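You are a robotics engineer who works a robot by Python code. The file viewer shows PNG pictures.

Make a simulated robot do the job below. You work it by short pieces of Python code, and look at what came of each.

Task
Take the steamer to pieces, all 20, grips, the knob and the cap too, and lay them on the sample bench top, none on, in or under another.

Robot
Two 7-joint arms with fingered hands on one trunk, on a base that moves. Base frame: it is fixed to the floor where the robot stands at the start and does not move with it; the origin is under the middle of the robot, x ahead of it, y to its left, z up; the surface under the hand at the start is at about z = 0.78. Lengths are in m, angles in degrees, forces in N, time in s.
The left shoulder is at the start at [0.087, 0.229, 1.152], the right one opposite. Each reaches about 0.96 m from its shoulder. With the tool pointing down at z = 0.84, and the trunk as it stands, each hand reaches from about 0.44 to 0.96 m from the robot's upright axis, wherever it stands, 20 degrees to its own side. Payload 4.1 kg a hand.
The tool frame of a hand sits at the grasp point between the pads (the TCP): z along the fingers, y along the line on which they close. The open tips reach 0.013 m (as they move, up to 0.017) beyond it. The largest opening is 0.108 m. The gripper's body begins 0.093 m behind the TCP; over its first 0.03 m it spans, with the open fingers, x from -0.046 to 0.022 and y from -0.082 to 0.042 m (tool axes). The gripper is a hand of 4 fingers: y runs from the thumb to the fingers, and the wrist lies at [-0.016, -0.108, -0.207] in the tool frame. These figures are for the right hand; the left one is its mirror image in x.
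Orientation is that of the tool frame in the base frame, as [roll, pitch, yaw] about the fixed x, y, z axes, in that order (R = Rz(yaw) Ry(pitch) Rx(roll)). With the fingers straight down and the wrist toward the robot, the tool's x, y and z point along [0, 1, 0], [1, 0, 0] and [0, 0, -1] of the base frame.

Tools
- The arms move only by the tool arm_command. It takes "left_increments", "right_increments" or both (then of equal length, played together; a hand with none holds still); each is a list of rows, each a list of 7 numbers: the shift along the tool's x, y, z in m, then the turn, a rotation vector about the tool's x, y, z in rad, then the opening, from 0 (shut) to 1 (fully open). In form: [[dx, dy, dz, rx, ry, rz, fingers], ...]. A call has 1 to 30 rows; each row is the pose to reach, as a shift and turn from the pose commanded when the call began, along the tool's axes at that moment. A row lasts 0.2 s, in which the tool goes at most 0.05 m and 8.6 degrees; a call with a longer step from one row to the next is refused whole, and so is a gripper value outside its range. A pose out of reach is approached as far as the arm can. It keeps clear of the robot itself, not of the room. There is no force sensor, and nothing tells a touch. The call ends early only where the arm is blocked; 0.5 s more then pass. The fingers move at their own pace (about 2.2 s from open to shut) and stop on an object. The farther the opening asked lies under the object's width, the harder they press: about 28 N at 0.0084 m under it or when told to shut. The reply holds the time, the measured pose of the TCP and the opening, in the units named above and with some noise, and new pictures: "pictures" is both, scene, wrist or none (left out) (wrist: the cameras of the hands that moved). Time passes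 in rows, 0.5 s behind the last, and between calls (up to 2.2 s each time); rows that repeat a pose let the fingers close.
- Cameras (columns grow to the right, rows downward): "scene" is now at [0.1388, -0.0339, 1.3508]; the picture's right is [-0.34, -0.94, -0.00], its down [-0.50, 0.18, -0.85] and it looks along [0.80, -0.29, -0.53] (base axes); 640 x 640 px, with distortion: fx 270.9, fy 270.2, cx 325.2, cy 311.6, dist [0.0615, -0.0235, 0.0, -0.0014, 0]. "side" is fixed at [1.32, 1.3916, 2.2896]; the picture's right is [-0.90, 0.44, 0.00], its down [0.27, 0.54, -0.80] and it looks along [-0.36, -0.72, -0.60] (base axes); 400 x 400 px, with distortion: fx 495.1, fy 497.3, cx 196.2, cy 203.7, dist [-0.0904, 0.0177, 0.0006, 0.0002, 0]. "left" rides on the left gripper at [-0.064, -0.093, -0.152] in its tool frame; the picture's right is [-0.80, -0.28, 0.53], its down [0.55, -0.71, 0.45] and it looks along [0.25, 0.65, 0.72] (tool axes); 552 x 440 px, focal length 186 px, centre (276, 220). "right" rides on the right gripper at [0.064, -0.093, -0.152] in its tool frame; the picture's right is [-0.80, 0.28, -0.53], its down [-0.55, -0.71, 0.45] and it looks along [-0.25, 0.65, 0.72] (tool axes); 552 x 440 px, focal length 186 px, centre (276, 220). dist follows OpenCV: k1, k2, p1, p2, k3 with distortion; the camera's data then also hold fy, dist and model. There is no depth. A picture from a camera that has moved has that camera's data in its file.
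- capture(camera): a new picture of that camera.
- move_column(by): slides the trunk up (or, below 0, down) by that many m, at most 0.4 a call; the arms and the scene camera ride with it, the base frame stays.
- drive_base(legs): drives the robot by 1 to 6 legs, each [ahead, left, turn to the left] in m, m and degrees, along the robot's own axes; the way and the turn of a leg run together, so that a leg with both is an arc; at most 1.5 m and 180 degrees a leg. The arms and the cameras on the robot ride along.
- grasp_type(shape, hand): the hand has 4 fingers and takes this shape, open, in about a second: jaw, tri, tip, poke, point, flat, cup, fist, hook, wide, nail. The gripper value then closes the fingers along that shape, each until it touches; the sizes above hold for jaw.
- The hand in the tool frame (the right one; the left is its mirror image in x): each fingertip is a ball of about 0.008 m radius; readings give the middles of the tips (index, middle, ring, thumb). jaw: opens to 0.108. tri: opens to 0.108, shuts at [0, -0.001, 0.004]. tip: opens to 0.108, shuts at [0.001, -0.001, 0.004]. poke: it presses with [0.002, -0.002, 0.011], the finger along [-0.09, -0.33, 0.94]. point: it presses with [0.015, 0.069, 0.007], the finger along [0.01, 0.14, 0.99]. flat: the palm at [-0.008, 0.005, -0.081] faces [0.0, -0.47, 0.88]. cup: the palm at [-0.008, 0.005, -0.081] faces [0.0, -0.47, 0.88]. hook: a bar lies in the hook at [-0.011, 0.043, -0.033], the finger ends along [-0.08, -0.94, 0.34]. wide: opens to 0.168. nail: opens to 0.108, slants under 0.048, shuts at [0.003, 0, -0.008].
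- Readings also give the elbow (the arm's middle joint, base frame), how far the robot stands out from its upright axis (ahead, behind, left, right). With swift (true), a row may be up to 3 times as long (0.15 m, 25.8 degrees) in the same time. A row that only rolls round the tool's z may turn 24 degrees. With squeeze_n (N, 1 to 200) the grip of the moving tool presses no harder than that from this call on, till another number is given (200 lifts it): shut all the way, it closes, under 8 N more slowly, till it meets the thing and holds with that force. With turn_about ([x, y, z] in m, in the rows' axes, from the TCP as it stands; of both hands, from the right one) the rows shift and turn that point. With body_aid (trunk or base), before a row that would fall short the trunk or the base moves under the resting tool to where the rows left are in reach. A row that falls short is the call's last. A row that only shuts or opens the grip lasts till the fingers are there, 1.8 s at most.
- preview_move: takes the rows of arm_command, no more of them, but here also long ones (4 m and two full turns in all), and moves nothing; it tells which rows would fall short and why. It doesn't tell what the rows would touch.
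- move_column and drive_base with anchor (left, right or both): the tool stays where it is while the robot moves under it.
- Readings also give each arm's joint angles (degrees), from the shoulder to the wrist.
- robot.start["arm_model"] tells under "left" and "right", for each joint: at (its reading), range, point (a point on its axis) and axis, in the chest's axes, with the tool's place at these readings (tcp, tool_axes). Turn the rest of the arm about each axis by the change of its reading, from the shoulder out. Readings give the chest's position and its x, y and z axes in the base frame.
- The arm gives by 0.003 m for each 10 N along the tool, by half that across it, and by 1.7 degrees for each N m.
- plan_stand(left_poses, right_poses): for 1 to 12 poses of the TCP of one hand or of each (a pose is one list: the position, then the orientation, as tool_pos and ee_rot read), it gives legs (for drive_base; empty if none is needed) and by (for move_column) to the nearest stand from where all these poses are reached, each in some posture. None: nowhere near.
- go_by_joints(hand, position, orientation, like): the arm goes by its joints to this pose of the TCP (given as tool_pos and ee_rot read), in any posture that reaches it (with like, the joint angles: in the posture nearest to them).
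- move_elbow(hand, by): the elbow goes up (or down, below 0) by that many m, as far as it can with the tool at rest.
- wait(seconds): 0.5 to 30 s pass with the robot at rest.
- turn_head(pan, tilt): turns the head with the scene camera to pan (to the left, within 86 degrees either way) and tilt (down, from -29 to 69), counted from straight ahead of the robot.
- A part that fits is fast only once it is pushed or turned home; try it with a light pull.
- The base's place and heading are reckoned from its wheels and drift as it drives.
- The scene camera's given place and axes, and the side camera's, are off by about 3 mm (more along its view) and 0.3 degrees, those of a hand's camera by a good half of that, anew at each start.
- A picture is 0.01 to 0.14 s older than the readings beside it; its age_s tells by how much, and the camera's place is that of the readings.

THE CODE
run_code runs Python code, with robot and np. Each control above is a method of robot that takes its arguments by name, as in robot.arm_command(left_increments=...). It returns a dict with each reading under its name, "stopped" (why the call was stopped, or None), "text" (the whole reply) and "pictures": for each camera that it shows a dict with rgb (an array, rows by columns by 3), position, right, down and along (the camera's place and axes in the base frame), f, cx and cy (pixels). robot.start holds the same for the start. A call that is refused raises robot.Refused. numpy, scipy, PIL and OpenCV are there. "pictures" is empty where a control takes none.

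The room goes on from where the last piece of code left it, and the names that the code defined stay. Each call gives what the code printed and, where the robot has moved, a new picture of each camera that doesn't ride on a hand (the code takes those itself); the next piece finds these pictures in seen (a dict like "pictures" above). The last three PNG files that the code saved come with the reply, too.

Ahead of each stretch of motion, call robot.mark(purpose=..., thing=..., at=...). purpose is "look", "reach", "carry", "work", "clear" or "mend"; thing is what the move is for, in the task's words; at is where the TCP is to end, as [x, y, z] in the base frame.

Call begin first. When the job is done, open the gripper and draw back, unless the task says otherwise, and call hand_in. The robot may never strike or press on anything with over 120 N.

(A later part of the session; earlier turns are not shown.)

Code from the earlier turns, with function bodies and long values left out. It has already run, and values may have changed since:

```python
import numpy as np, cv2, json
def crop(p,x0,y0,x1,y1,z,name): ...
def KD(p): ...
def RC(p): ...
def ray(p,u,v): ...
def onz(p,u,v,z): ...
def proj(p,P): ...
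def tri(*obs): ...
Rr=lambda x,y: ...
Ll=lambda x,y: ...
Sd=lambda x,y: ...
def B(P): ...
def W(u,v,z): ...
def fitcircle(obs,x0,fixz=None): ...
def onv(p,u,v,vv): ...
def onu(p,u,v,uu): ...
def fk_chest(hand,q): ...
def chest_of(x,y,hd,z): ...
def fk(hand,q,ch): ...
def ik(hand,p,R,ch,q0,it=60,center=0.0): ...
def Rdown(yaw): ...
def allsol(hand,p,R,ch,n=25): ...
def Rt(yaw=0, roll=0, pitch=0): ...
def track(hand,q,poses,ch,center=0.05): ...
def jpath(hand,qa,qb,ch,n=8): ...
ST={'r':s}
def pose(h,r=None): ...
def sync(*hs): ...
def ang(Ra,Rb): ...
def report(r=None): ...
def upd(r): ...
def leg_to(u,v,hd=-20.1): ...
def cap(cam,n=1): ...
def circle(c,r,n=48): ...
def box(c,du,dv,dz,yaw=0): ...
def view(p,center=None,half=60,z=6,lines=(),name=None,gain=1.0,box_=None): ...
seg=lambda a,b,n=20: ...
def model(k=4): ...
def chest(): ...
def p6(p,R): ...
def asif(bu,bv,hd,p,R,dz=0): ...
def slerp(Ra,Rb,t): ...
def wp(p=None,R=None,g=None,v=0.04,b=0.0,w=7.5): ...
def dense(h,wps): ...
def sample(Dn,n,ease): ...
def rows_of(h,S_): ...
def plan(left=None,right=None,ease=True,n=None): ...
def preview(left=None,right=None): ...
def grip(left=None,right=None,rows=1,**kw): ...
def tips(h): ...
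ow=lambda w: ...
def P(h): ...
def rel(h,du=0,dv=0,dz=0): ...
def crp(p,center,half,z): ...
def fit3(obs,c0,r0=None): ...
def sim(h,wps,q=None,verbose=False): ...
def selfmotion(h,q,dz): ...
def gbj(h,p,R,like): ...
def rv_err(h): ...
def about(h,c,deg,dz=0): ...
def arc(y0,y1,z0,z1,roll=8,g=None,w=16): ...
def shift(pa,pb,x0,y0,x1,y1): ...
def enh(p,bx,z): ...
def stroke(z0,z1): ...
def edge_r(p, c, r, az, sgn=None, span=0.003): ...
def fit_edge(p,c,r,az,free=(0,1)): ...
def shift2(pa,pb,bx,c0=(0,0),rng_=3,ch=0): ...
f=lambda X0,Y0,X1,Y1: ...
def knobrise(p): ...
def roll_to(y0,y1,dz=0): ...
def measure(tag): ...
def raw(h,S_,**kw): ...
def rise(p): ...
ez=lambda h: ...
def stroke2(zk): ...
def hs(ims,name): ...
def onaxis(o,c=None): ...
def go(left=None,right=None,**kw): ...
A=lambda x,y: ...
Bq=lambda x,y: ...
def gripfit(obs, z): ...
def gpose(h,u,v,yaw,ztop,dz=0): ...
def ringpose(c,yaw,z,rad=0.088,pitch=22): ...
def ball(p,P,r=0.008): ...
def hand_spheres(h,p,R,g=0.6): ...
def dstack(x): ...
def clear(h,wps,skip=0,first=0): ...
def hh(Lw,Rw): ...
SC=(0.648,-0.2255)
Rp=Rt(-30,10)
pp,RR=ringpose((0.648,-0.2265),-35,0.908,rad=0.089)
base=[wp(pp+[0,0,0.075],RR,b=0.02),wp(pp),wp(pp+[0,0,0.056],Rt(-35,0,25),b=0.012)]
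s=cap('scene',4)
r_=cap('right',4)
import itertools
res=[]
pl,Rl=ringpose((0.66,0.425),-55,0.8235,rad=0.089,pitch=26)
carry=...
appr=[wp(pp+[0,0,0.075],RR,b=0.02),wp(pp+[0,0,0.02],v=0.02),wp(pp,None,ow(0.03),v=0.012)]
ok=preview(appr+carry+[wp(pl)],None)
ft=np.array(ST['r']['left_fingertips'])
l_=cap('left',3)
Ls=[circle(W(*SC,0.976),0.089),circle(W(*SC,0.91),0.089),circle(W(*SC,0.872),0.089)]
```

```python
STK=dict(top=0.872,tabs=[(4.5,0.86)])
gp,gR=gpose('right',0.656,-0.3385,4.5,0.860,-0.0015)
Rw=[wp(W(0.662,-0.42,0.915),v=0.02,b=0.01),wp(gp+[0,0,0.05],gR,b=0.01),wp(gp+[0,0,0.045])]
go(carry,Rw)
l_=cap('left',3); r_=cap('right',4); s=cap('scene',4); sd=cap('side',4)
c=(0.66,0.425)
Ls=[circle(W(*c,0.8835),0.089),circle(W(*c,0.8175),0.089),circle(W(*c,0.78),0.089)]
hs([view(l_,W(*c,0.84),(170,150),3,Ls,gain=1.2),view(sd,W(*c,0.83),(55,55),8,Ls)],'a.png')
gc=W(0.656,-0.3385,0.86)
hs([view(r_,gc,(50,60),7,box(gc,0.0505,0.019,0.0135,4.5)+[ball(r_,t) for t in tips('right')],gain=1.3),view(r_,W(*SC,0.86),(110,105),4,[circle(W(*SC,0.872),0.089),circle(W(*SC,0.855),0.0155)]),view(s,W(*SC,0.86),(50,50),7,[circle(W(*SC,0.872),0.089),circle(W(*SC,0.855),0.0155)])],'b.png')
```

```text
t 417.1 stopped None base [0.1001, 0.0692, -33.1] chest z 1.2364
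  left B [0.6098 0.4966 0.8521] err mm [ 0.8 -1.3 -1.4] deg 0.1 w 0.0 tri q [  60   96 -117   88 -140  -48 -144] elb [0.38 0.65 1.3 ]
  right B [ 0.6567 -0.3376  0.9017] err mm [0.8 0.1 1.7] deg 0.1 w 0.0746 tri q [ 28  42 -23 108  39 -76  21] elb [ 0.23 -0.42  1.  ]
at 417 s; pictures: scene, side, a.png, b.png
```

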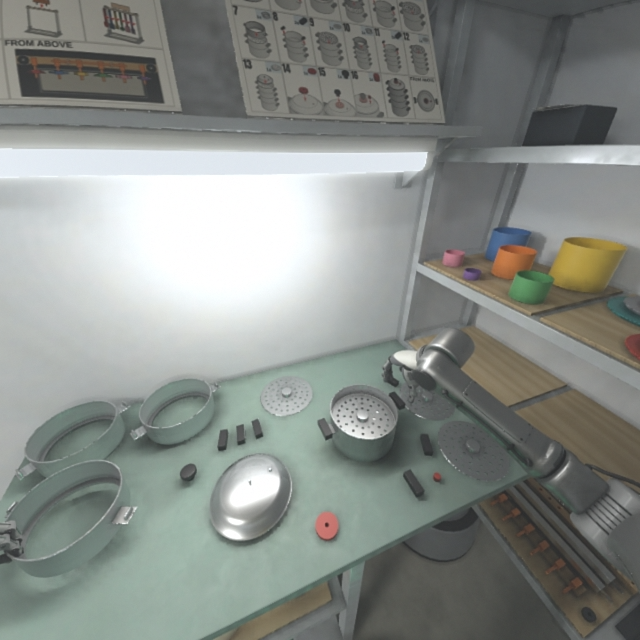

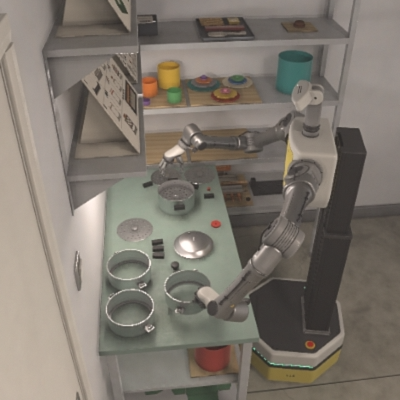

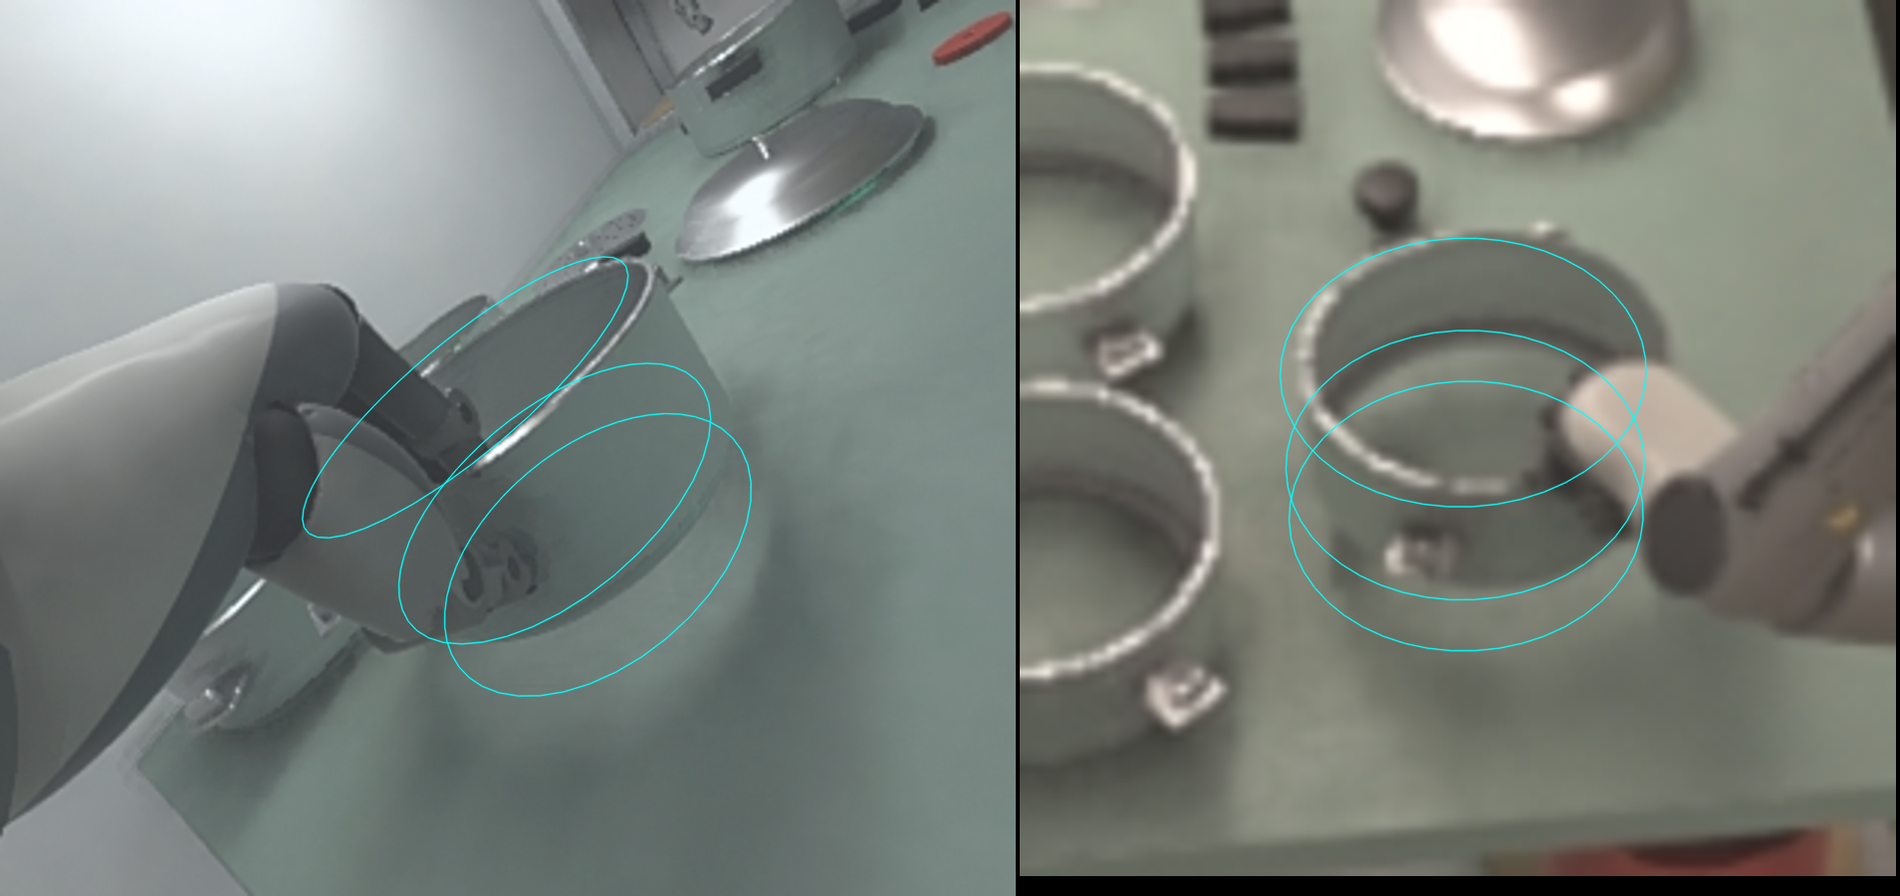

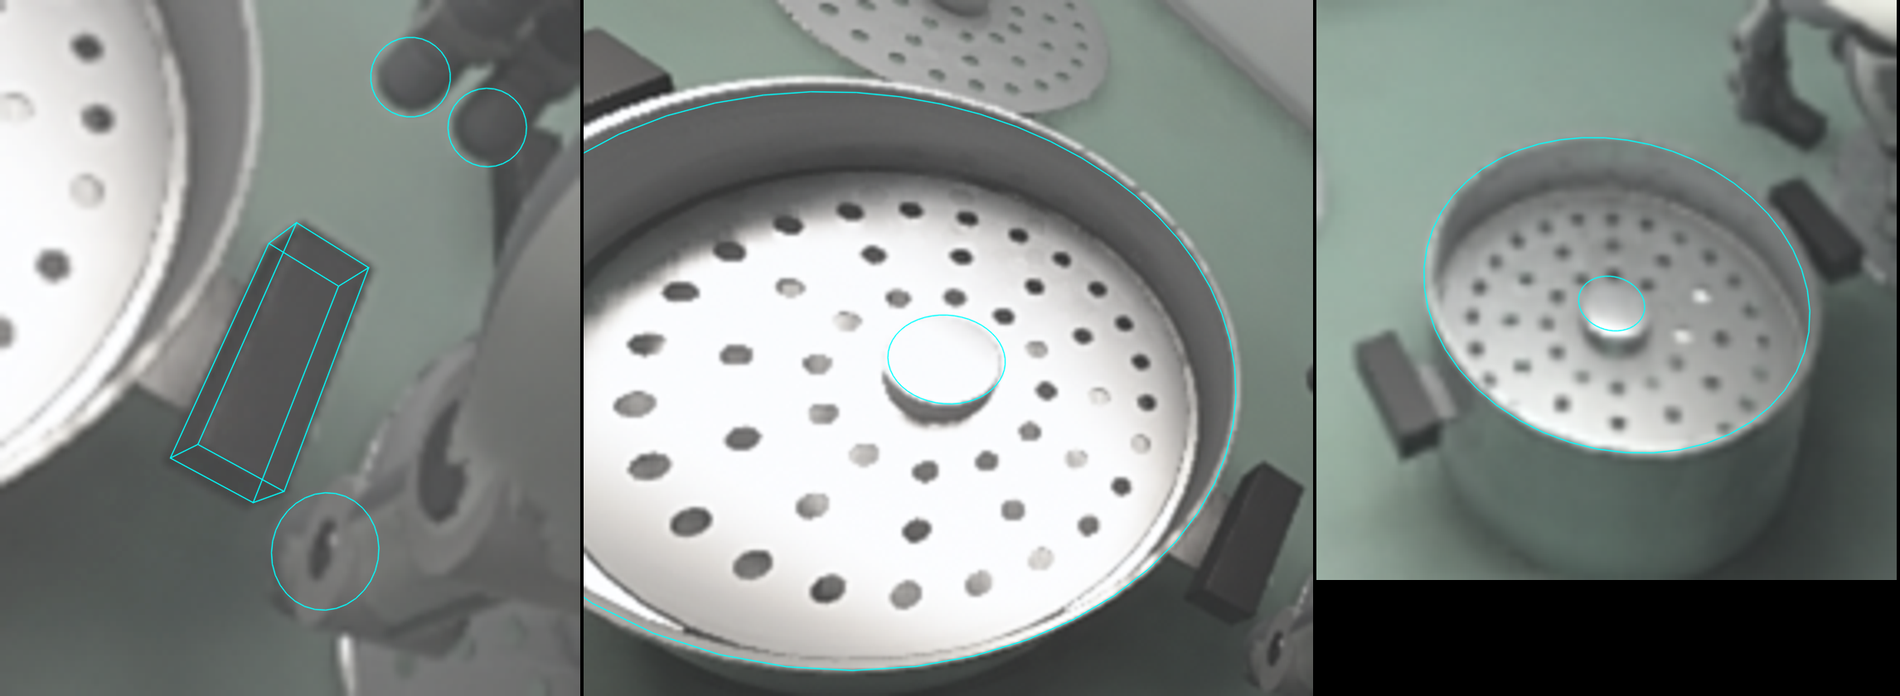

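```python
pl,Rl=ringpose((0.66,0.425),-55,0.8235,rad=0.089,pitch=27)
go([wp(pl+[0,0,0.012],Rl,v=0.01),wp(pl,v=0.004)])
l_=cap('left',3); s=cap('scene',3)
c=(0.648,0.417)
Ls=[circle(W(*c,0.855),0.089),circle(W(*c,0.78),0.086)]
hs([view(l_,W(*c,0.82),(170,150),3,Ls,gain=1.2),view(s,W(*c,0.82),(80,70),5,Ls)],'a.png')
res=[]
for zc,ym,pm in itertools.product((0.95,1.0,1.04),(-45,-30),(20,10,0)):
    Lw=[wp(pl+[0,0,0.06],None,ow(0.04),v=0.02,b=0.015),wp(W(0.65,0.33,zc),Rt(ym,3,(26+pm)/2),ow(0.05),b=0.08),wp(W(0.66,0.03,zc),Rt(-30,8,pm/2),b=0.1),wp(W(*SC,0.92),Rp,b=0.03),wp(W(*SC,0.85),v=0.02)]
    q,e,mv,el=sim('left',Lw); res.append((round(e,4),zc,ym,pm,q.round(),el))
for x in sorted(res,key=lambda x:x[0])[:12]: print(x)
```

```text
t 418.8 stopped None base [0.1001, 0.0692, -33.1] chest z 1.2365
  left B [0.6119 0.4959 0.825 ] err mm [ 2.9 -2.   1.5] deg 0.6 w 0.002 tri q [  54   92 -116   83 -136  -52 -148] elb [0.39 0.65 1.27]
  right B [ 0.6563 -0.3377  0.9016] err mm [ 0.4 -0.   1.6] deg 0.1 w 0.0746 tri q [ 28  42 -23 108  39 -76  21] elb [ 0.23 -0.42  1.  ]
(np.float64(0.0001), 1.0, -45, 20, array([  86.,   12.,  -95.,   67., -122.,   43., -101.]), array([0.57, 0.17, 1.21]))
(np.float64(0.0001), 1.0, -45, 10, array([  95.,    9., -109.,   66., -114.,   34.,  -94.]), array([0.56, 0.13, 1.26]))
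(np.float64(0.0001), 1.0, -30, 0, array([  98.,    7., -115.,   65., -110.,   30.,  -91.]), array([0.55, 0.12, 1.27]))
(np.float64(0.0002), 0.95, -45, 10, array([  79.,   13.,  -84.,   68., -129.,   50., -108.]), array([0.57, 0.18, 1.17]))
(np.float64(0.0002), 0.95, -45, 0, array([  96.,    8., -111.,   66., -112.,   33.,  -93.]), array([0.56, 0.13, 1.26]))
(np.float64(0.0002), 0.95, -30, 10, array([  56.,    6.,  -48.,   71., -152.,   67., -132.]), array([0.51, 0.2 , 1.03]))
(np.float64(0.0002), 0.95, -30, 0, array([  66.,   11.,  -64.,   69., -142.,   60., -121.]), array([0.55, 0.2 , 1.09]))
(np.float64(0.0002), 1.0, -30, 10, array([  73.,   12.,  -75.,   68., -135.,   55., -114.]), array([0.56, 0.2 , 1.13]))
(np.float64(0.0003), 0.95, -45, 20, array([  58.,    7.,  -51.,   71., -151.,   66., -130.]), array([0.52, 0.2 , 1.04]))
(np.float64(0.0022), 0.95, -30, 20, array([  50.,    2.,  -39.,   72., -159.,   70., -140.]), array([0.49, 0.19, 1.01]))
(np.float64(0.0089), 1.0, -30, 20, array([  57.,    7.,  -49.,   71., -152.,   67., -131.]), array([0.52, 0.2 , 1.04]))
(np.float64(0.0089), 1.04, -45, 20, array([  92.,   10., -104.,   66., -117.,   37.,  -96.]), array([0.56, 0.15, 1.24]))
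at 419 s; pictures: scene, side, a.png
```

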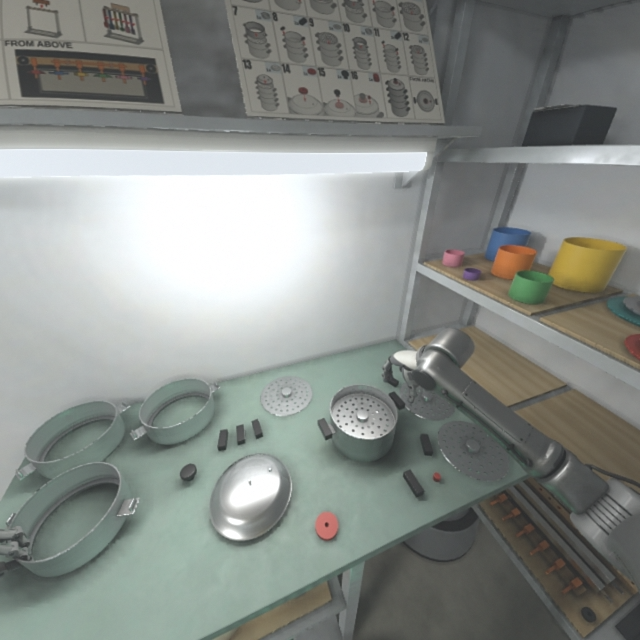

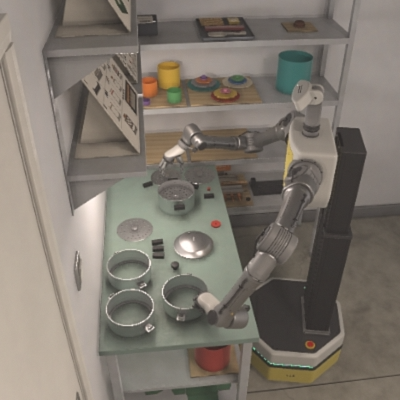

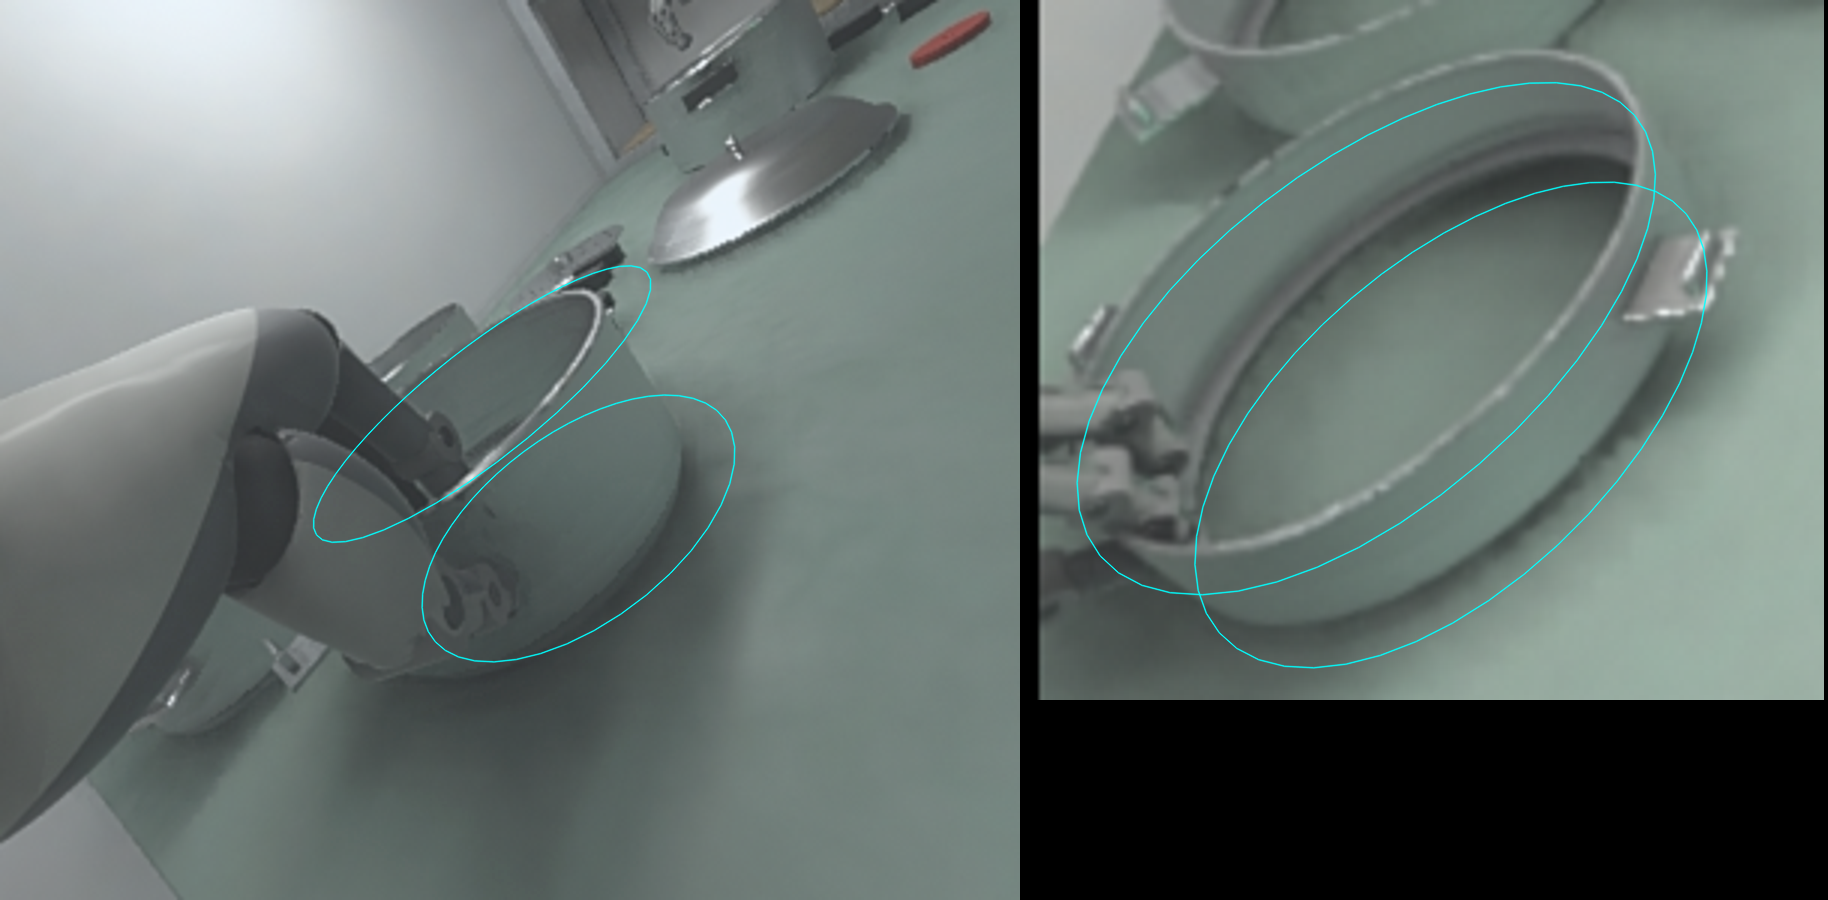

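```python
c_=crp(s,W(0.648,0.417,0.82),(80,70),5)
obs=[c_(x-1024,y) for x,y in [(1520,52),(1625,85),(1640,160),(1575,315),(1500,393),(1335,512),(1200,548),(1400,85),(1270,162)]]
x,rs=fitcircle(obs,list(W(0.667,0.43,0.855))+[0.088],fixz=0.855); print(B(x[:3]),x[3],rs)
c=B(x[:3])[:2]
Ls=[circle(W(*c,0.855),0.088),circle(W(*c,0.78),0.085)]
sd=cap('side',4)
hs([view(l_,W(*c,0.82),(150,130),3,Ls,gain=1.2),view(s,W(*c,0.82),(80,70),5,Ls),view(sd,W(*c,0.82),(45,45),8,Ls)],'a.png')
```

```text
[0.6649 0.4246 0.8553] 0.08947533372764051 [ 0.9 -0.  -1.6  1.2 -0.5  0.6 -0.3  0.5 -0.8]
at 419 s; pictures: a.png
```

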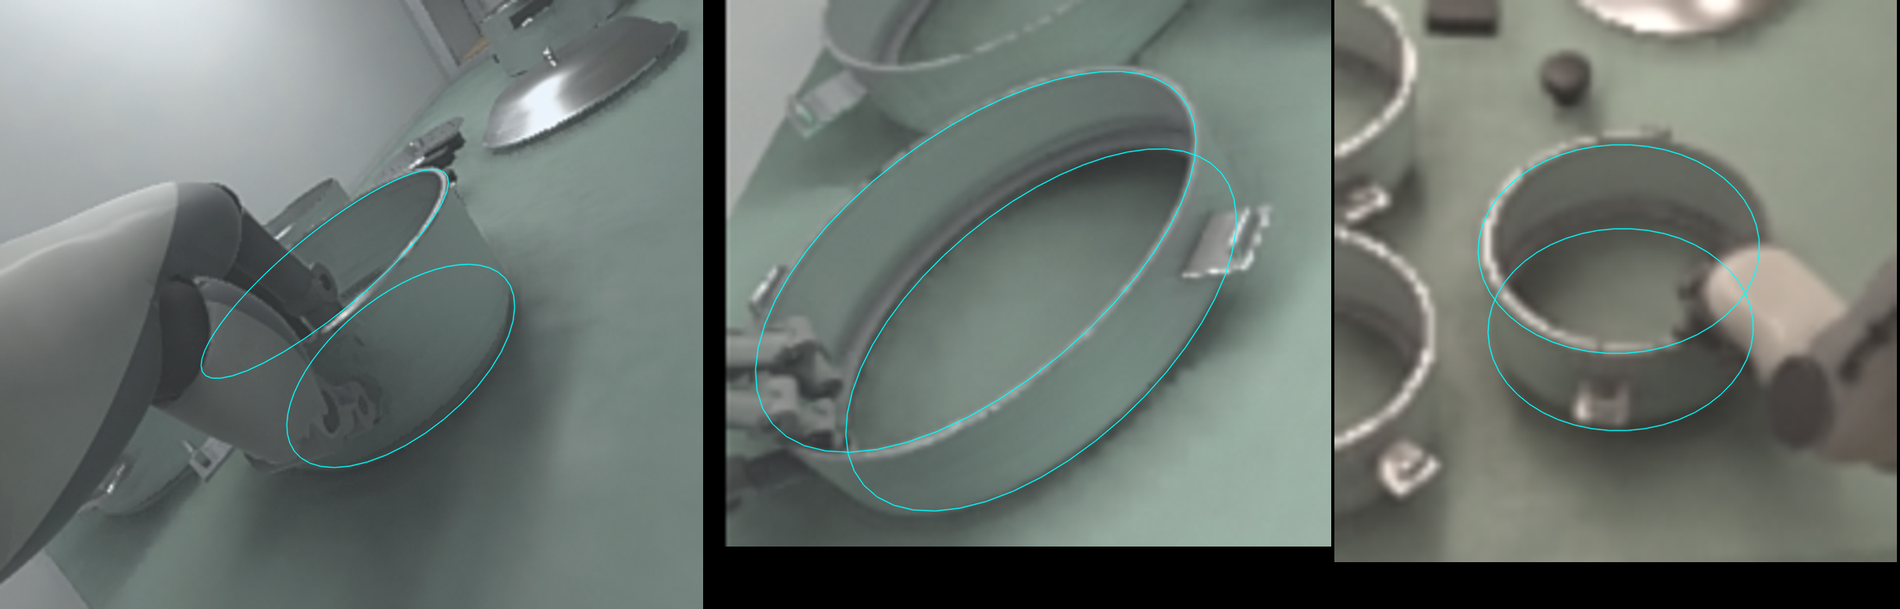

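```python
Lw=[wp(pl+[0,0,0.06],None,ow(0.04),v=0.02,b=0.015),wp(W(0.65,0.33,0.98),Rt(-45,3,18),ow(0.05),b=0.08),wp(W(0.66,0.03,0.98),Rt(-30,8,5),b=0.1),wp(W(*SC,0.925),Rp,b=0.03),wp(W(*SC,0.88),v=0.02)]
print(sim('left',Lw),clear('left',Lw),hh(Lw,None)); ok=preview(Lw+[wp(W(*SC,0.846))],None)
if ok:
    robot.mark(purpose='clear',thing='third ring',at=(pl+[0,0,0.06]).tolist())
    go(left=[wp(pl+[0,0,0.001],None,ow(0.036))],quiet=True)
    robot.mark(purpose='reach',thing='pot (steady it by its plate)',at=W(*SC,0.854).tolist())
    go(Lw)
    l_=cap('left',3); r_=cap('right',3)
    hs([view(l_,W(*SC,0.86),(120,130),3.5,[circle(W(*SC,0.872),0.089),circle(W(*SC,0.8535),0.0155)]+box(W(0.640,-0.111,0.86),0.0505,0.019,0.0135,4.5),gain=1.2),view(r_,W(*SC,0.86),(110,110),4,[circle(W(*SC,0.8535),0.0155)])],'a.png')
```

```text
(array([  95.834 ,   11.6068, -105.4189,   68.4059, -113.0361,   37.5226,  -96.2956]), np.float64(0.00013968363252682146), array([ 0.148, -0.127]), array([0.57, 0.15, 1.27])) ((np.float64(0.04), 25, 4), 26) (np.float64(0.027), 24, 14, 14)
preview 27 rows: every row is in reach
t 427.6 stopped None base [0.1001, 0.0692, -33.1] chest z 1.2329
  left B [ 0.6472 -0.2265  0.8804] err mm [-0.8 -1.   0.4] deg 0.3 w 0.0485 tri q [  89   15  -94   72 -121   46 -100] elb [0.57 0.18 1.24]
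  right B [ 0.6564 -0.3399  0.9012] err mm [ 0.5 -2.2  1.2] deg 0.1 w 0.0746 tri q [ 28  42 -23 108  40 -76  22] elb [ 0.23 -0.42  1.  ]
at 428 s; pictures: scene, side, a.png
```

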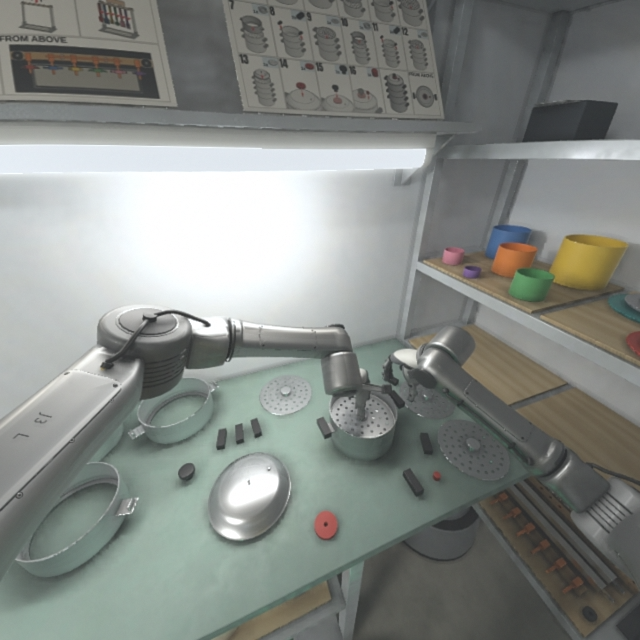

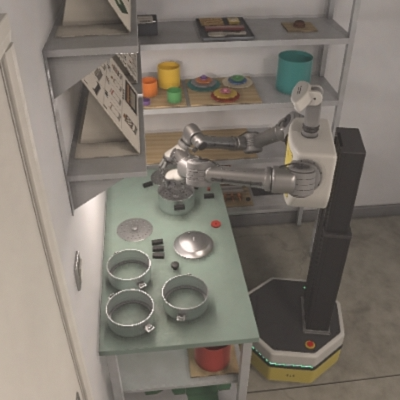

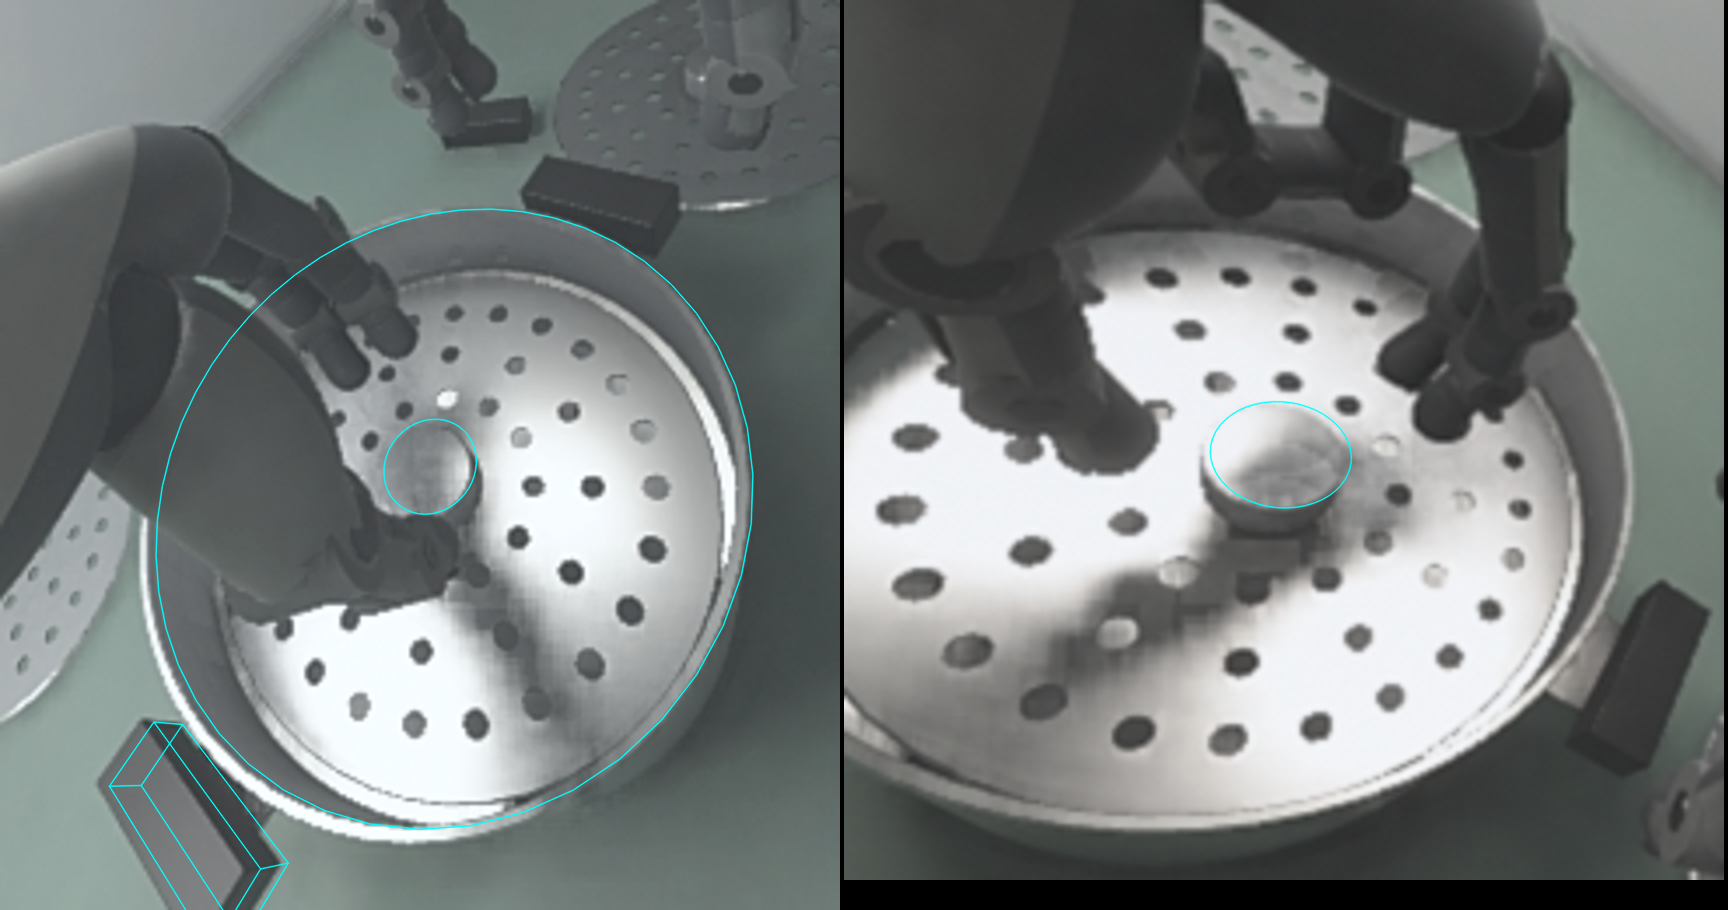

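```python
robot.mark(purpose='reach',thing='right grip of the pot',at=gp.tolist())
go(left=[wp(W(*SC,0.86),v=0.012),wp(W(*SC,0.849),v=0.004)],right=[wp(gp+[0,0,0.01],gR,v=0.012),wp(gp,None,ow(0.07),v=0.004)])
r_=cap('right',3)
view(r_,P('right'),(60,65),7,[ball(r_,t) for t in tips('right')]+box(W(0.656,-0.3385,0.86),0.0505,0.019,0.0135,4.5),name='a.png',gain=1.3)
```

```text
t 430.0 stopped None base [0.1001, 0.0692, -33.1] chest z 1.2329
  left B [ 0.648  -0.2264  0.853 ] err mm [-0.  -0.9  4. ] deg 0.5 w 0.0489 tri q [  87   13  -95   69 -124   44  -99] elb [0.57 0.17 1.21]
  right B [ 0.6562 -0.3372  0.8578] err mm [0.2 0.5 2.8] deg 0.2 w 0.0712 tri q [ 26  40 -25 105  36 -71  20] elb [ 0.22 -0.41  0.98]
a.png origin 211 193 zoom 7
at 430 s; pictures: scene, side, a.png
```

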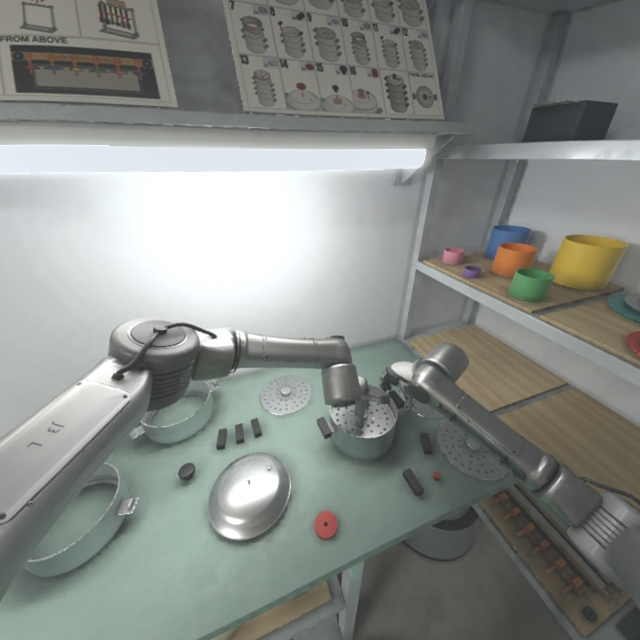

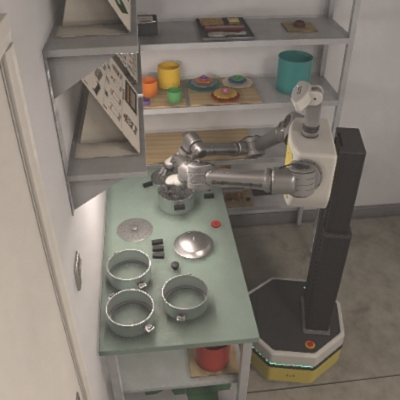

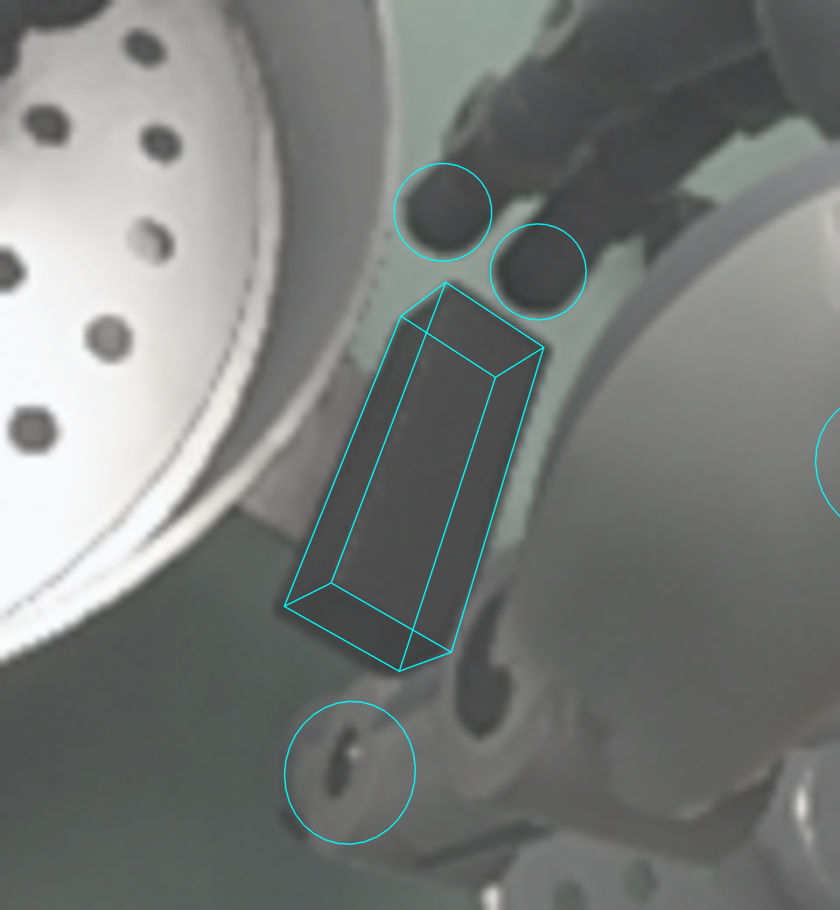

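```python
gp=gp+W(0,0,-0.0015)
go(left=[wp(W(*SC,0.8475))],right=[wp(gp,None,ow(0.064))],quiet=True)
grip(right=0.0,squeeze_n=16)
ft=np.array(ST['r']['right_fingertips']); print(ft.round(4))
if ft[0,1]>0.024 and ft[1,1]>0.024 and ft[3,1]<-0.024:
    robot.mark(purpose='work',thing='right grip of the pot',at=(gp+[0,0,0.025]).tolist())
    go(right=[wp(gp+[0,0,0.009],v=0.003),wp(gp+[0,0,0.027],v=0.006)])
    print(np.round(ST['r']['right_fingertips'],4))
r_=cap('right',3); l_=cap('left',3)
hs([view(r_,P('right'),(70,70),6,[],gain=1.3),view(l_,P('right'),(70,70),6,[],gain=1.3)],'a.png')
u,v,yaw=0.475,-0.205,0
Rw=[wp(rel('right',-0.008,-0.026,0.006),v=0.015,b=0.012),wp(W(0.565,-0.365,0.875),Rt(0),v=0.03,b=0.04),wp(W(0.485,-0.29,0.845),v=0.03,b=0.04),wp(W(u,v,0.828),Rt(yaw),v=0.025,b=0.012),wp(W(u,v,0.808),v=0.008)]
print(sim('right',Rw),clear('right',Rw,skip=3))
```

```text
t 432.0 stopped None base [0.1001, 0.0692, -33.1] chest z 1.2327
  left B [ 0.6477 -0.2266  0.853 ] err mm [-0.3 -1.1  5.5] deg 0.6 w 0.0491 tri q [  87   13  -95   69 -124   44  -99] elb [0.57 0.17 1.21]
  right B [ 0.6564 -0.3388  0.8548] err mm [ 0.5 -1.1  1.3] deg 0.1 w 0.0483 tri q [ 26  40 -25 104  36 -71  20] elb [ 0.22 -0.41  0.98]
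[[ 0.0087  0.03    0.0034]
 [-0.0087  0.0303  0.004 ]
 [-0.0267 -0.0071 -0.0611]
 [-0.0033 -0.0332  0.0034]]
t 433.9 stopped None base [0.1001, 0.0692, -33.1] chest z 1.2327
  left B [ 0.6484 -0.2262  0.853 ] err mm [ 0.4 -0.7  5.5] deg 0.8 w 0.0495 tri q [  87   13  -95   69 -124   44  -99] elb [0.57 0.17 1.21]
  right B [ 0.6559 -0.3375  0.8816] err mm [0.  0.2 1.1] deg 0.2 w 0.042 tri q [ 27  42 -24 107  38 -74  21] elb [ 0.22 -0.42  0.99]
[[ 0.0097  0.0254  0.0039]
 [-0.0104  0.0311  0.0053]
 [-0.0269 -0.0048 -0.071 ]
 [-0.0028 -0.0311  0.003 ]]
(array([  0.901 ,  33.736 , -34.9717, 132.84  ,   7.5031, -79.9366,  35.9683]), np.float64(0.00014011590047376143), array([-0.438, -0.386]), array([ 0.07, -0.35,  0.91])) ((np.float64(0.024), 3, 0), 15)
at 434 s; pictures: scene, side, a.png
```

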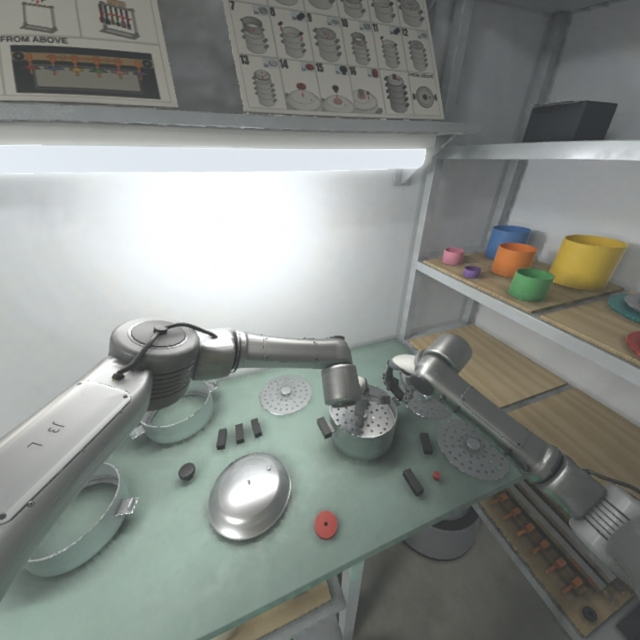

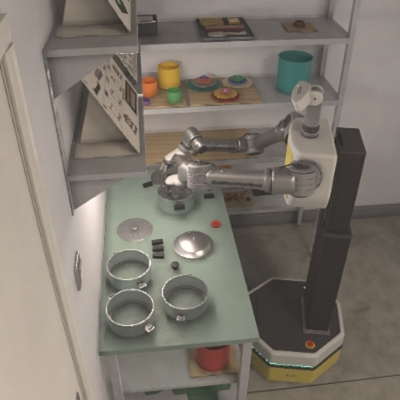

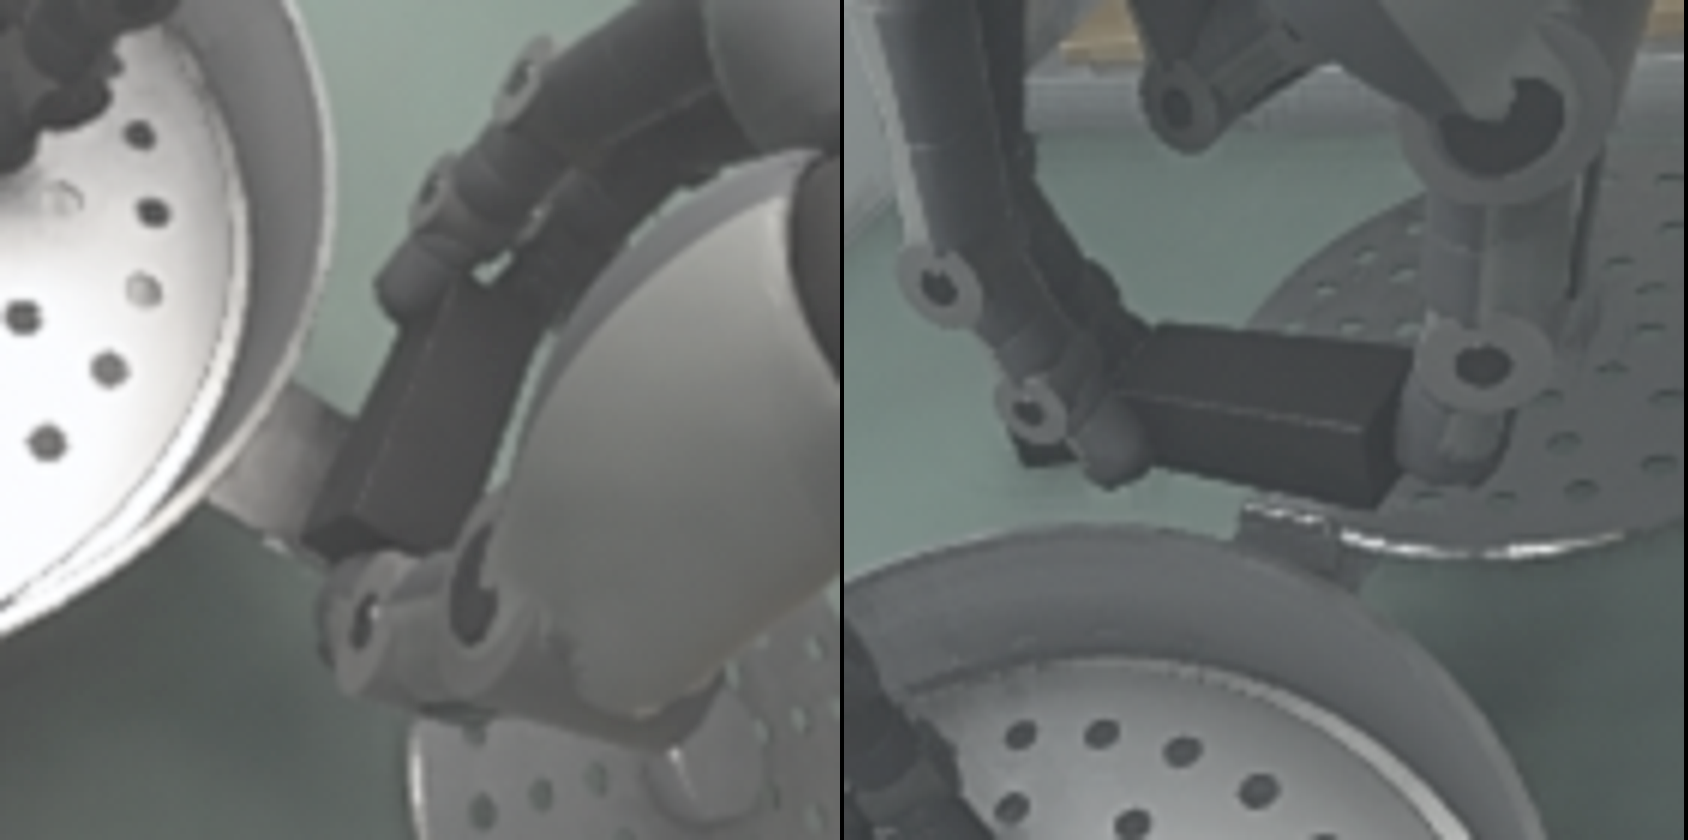

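```python
Rw=[wp(rel('right',-0.012,-0.026,0.002),v=0.015,b=0.012),wp(W(0.565,-0.365,0.855),Rt(0),v=0.03,b=0.04),wp(W(0.485,-0.29,0.835),v=0.03,b=0.04),wp(W(u,v,0.825),Rt(yaw),v=0.025,b=0.012),wp(W(u,v,0.805),v=0.008)]
lp,lR=gpose('left',0.640,-0.110,4.5,0.86,-0.0015)
Lw=[wp(W(*SC,0.908),v=0.02,b=0.02),wp(lp+[0,0,0.058],lR,ow(0.074),b=0.015),wp(lp+[0,0,0.04])]
print(hh(Lw,Rw),clear('left',Lw),clear('right',Rw,skip=2))
robot.mark(purpose='carry',thing='right grip of the pot',at=W(u,v,0.795).tolist())
go(Lw,Rw,squeeze_n=8)
print(np.round(ST['r']['right_fingertips'],4))
r_=cap('right',3); l_=cap('left',4)
gc=W(0.640,-0.110,0.86)
hs([view(r_,P('right'),(100,100),4.2,box(W(u,v,0.7935),0.0505,0.019,0.0135,yaw)[1:2],gain=1.3),view(l_,gc,(50,50),9,box(gc,0.0505,0.019,0.0135,4.5)+[ball(l_,t) for t in tips('left')],gain=1.3)],'a.png')
```

```text
(np.float64(0.035), 0, 14, 14) ((np.float64(0.024), 8, 0), 9) ((np.float64(0.003), 2, 0), 15)
t 437.4 stopped None base [0.1001, 0.0692, -33.1] chest z 1.2327
  left B [ 0.639  -0.1117  0.8953] err mm [-1.1 -0.9  0.3] deg 0.1 w 0.0737 tri q [  95   18  -98   85 -120   77  -67] elb [0.58 0.18 1.27]
  right B [ 0.4744 -0.2058  0.8058] err mm [-0.6 -0.8  0.8] deg 0.3 w 0.0437 tri q [  1  33 -35 133   7 -80  36] elb [ 0.07 -0.35  0.9 ]
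[[ 0.0094  0.0235  0.0038]
 [-0.0093  0.0311  0.0052]
 [-0.0269 -0.0048 -0.071 ]
 [-0.0023 -0.0323  0.0035]]
at 437 s; pictures: scene, side, a.png
```

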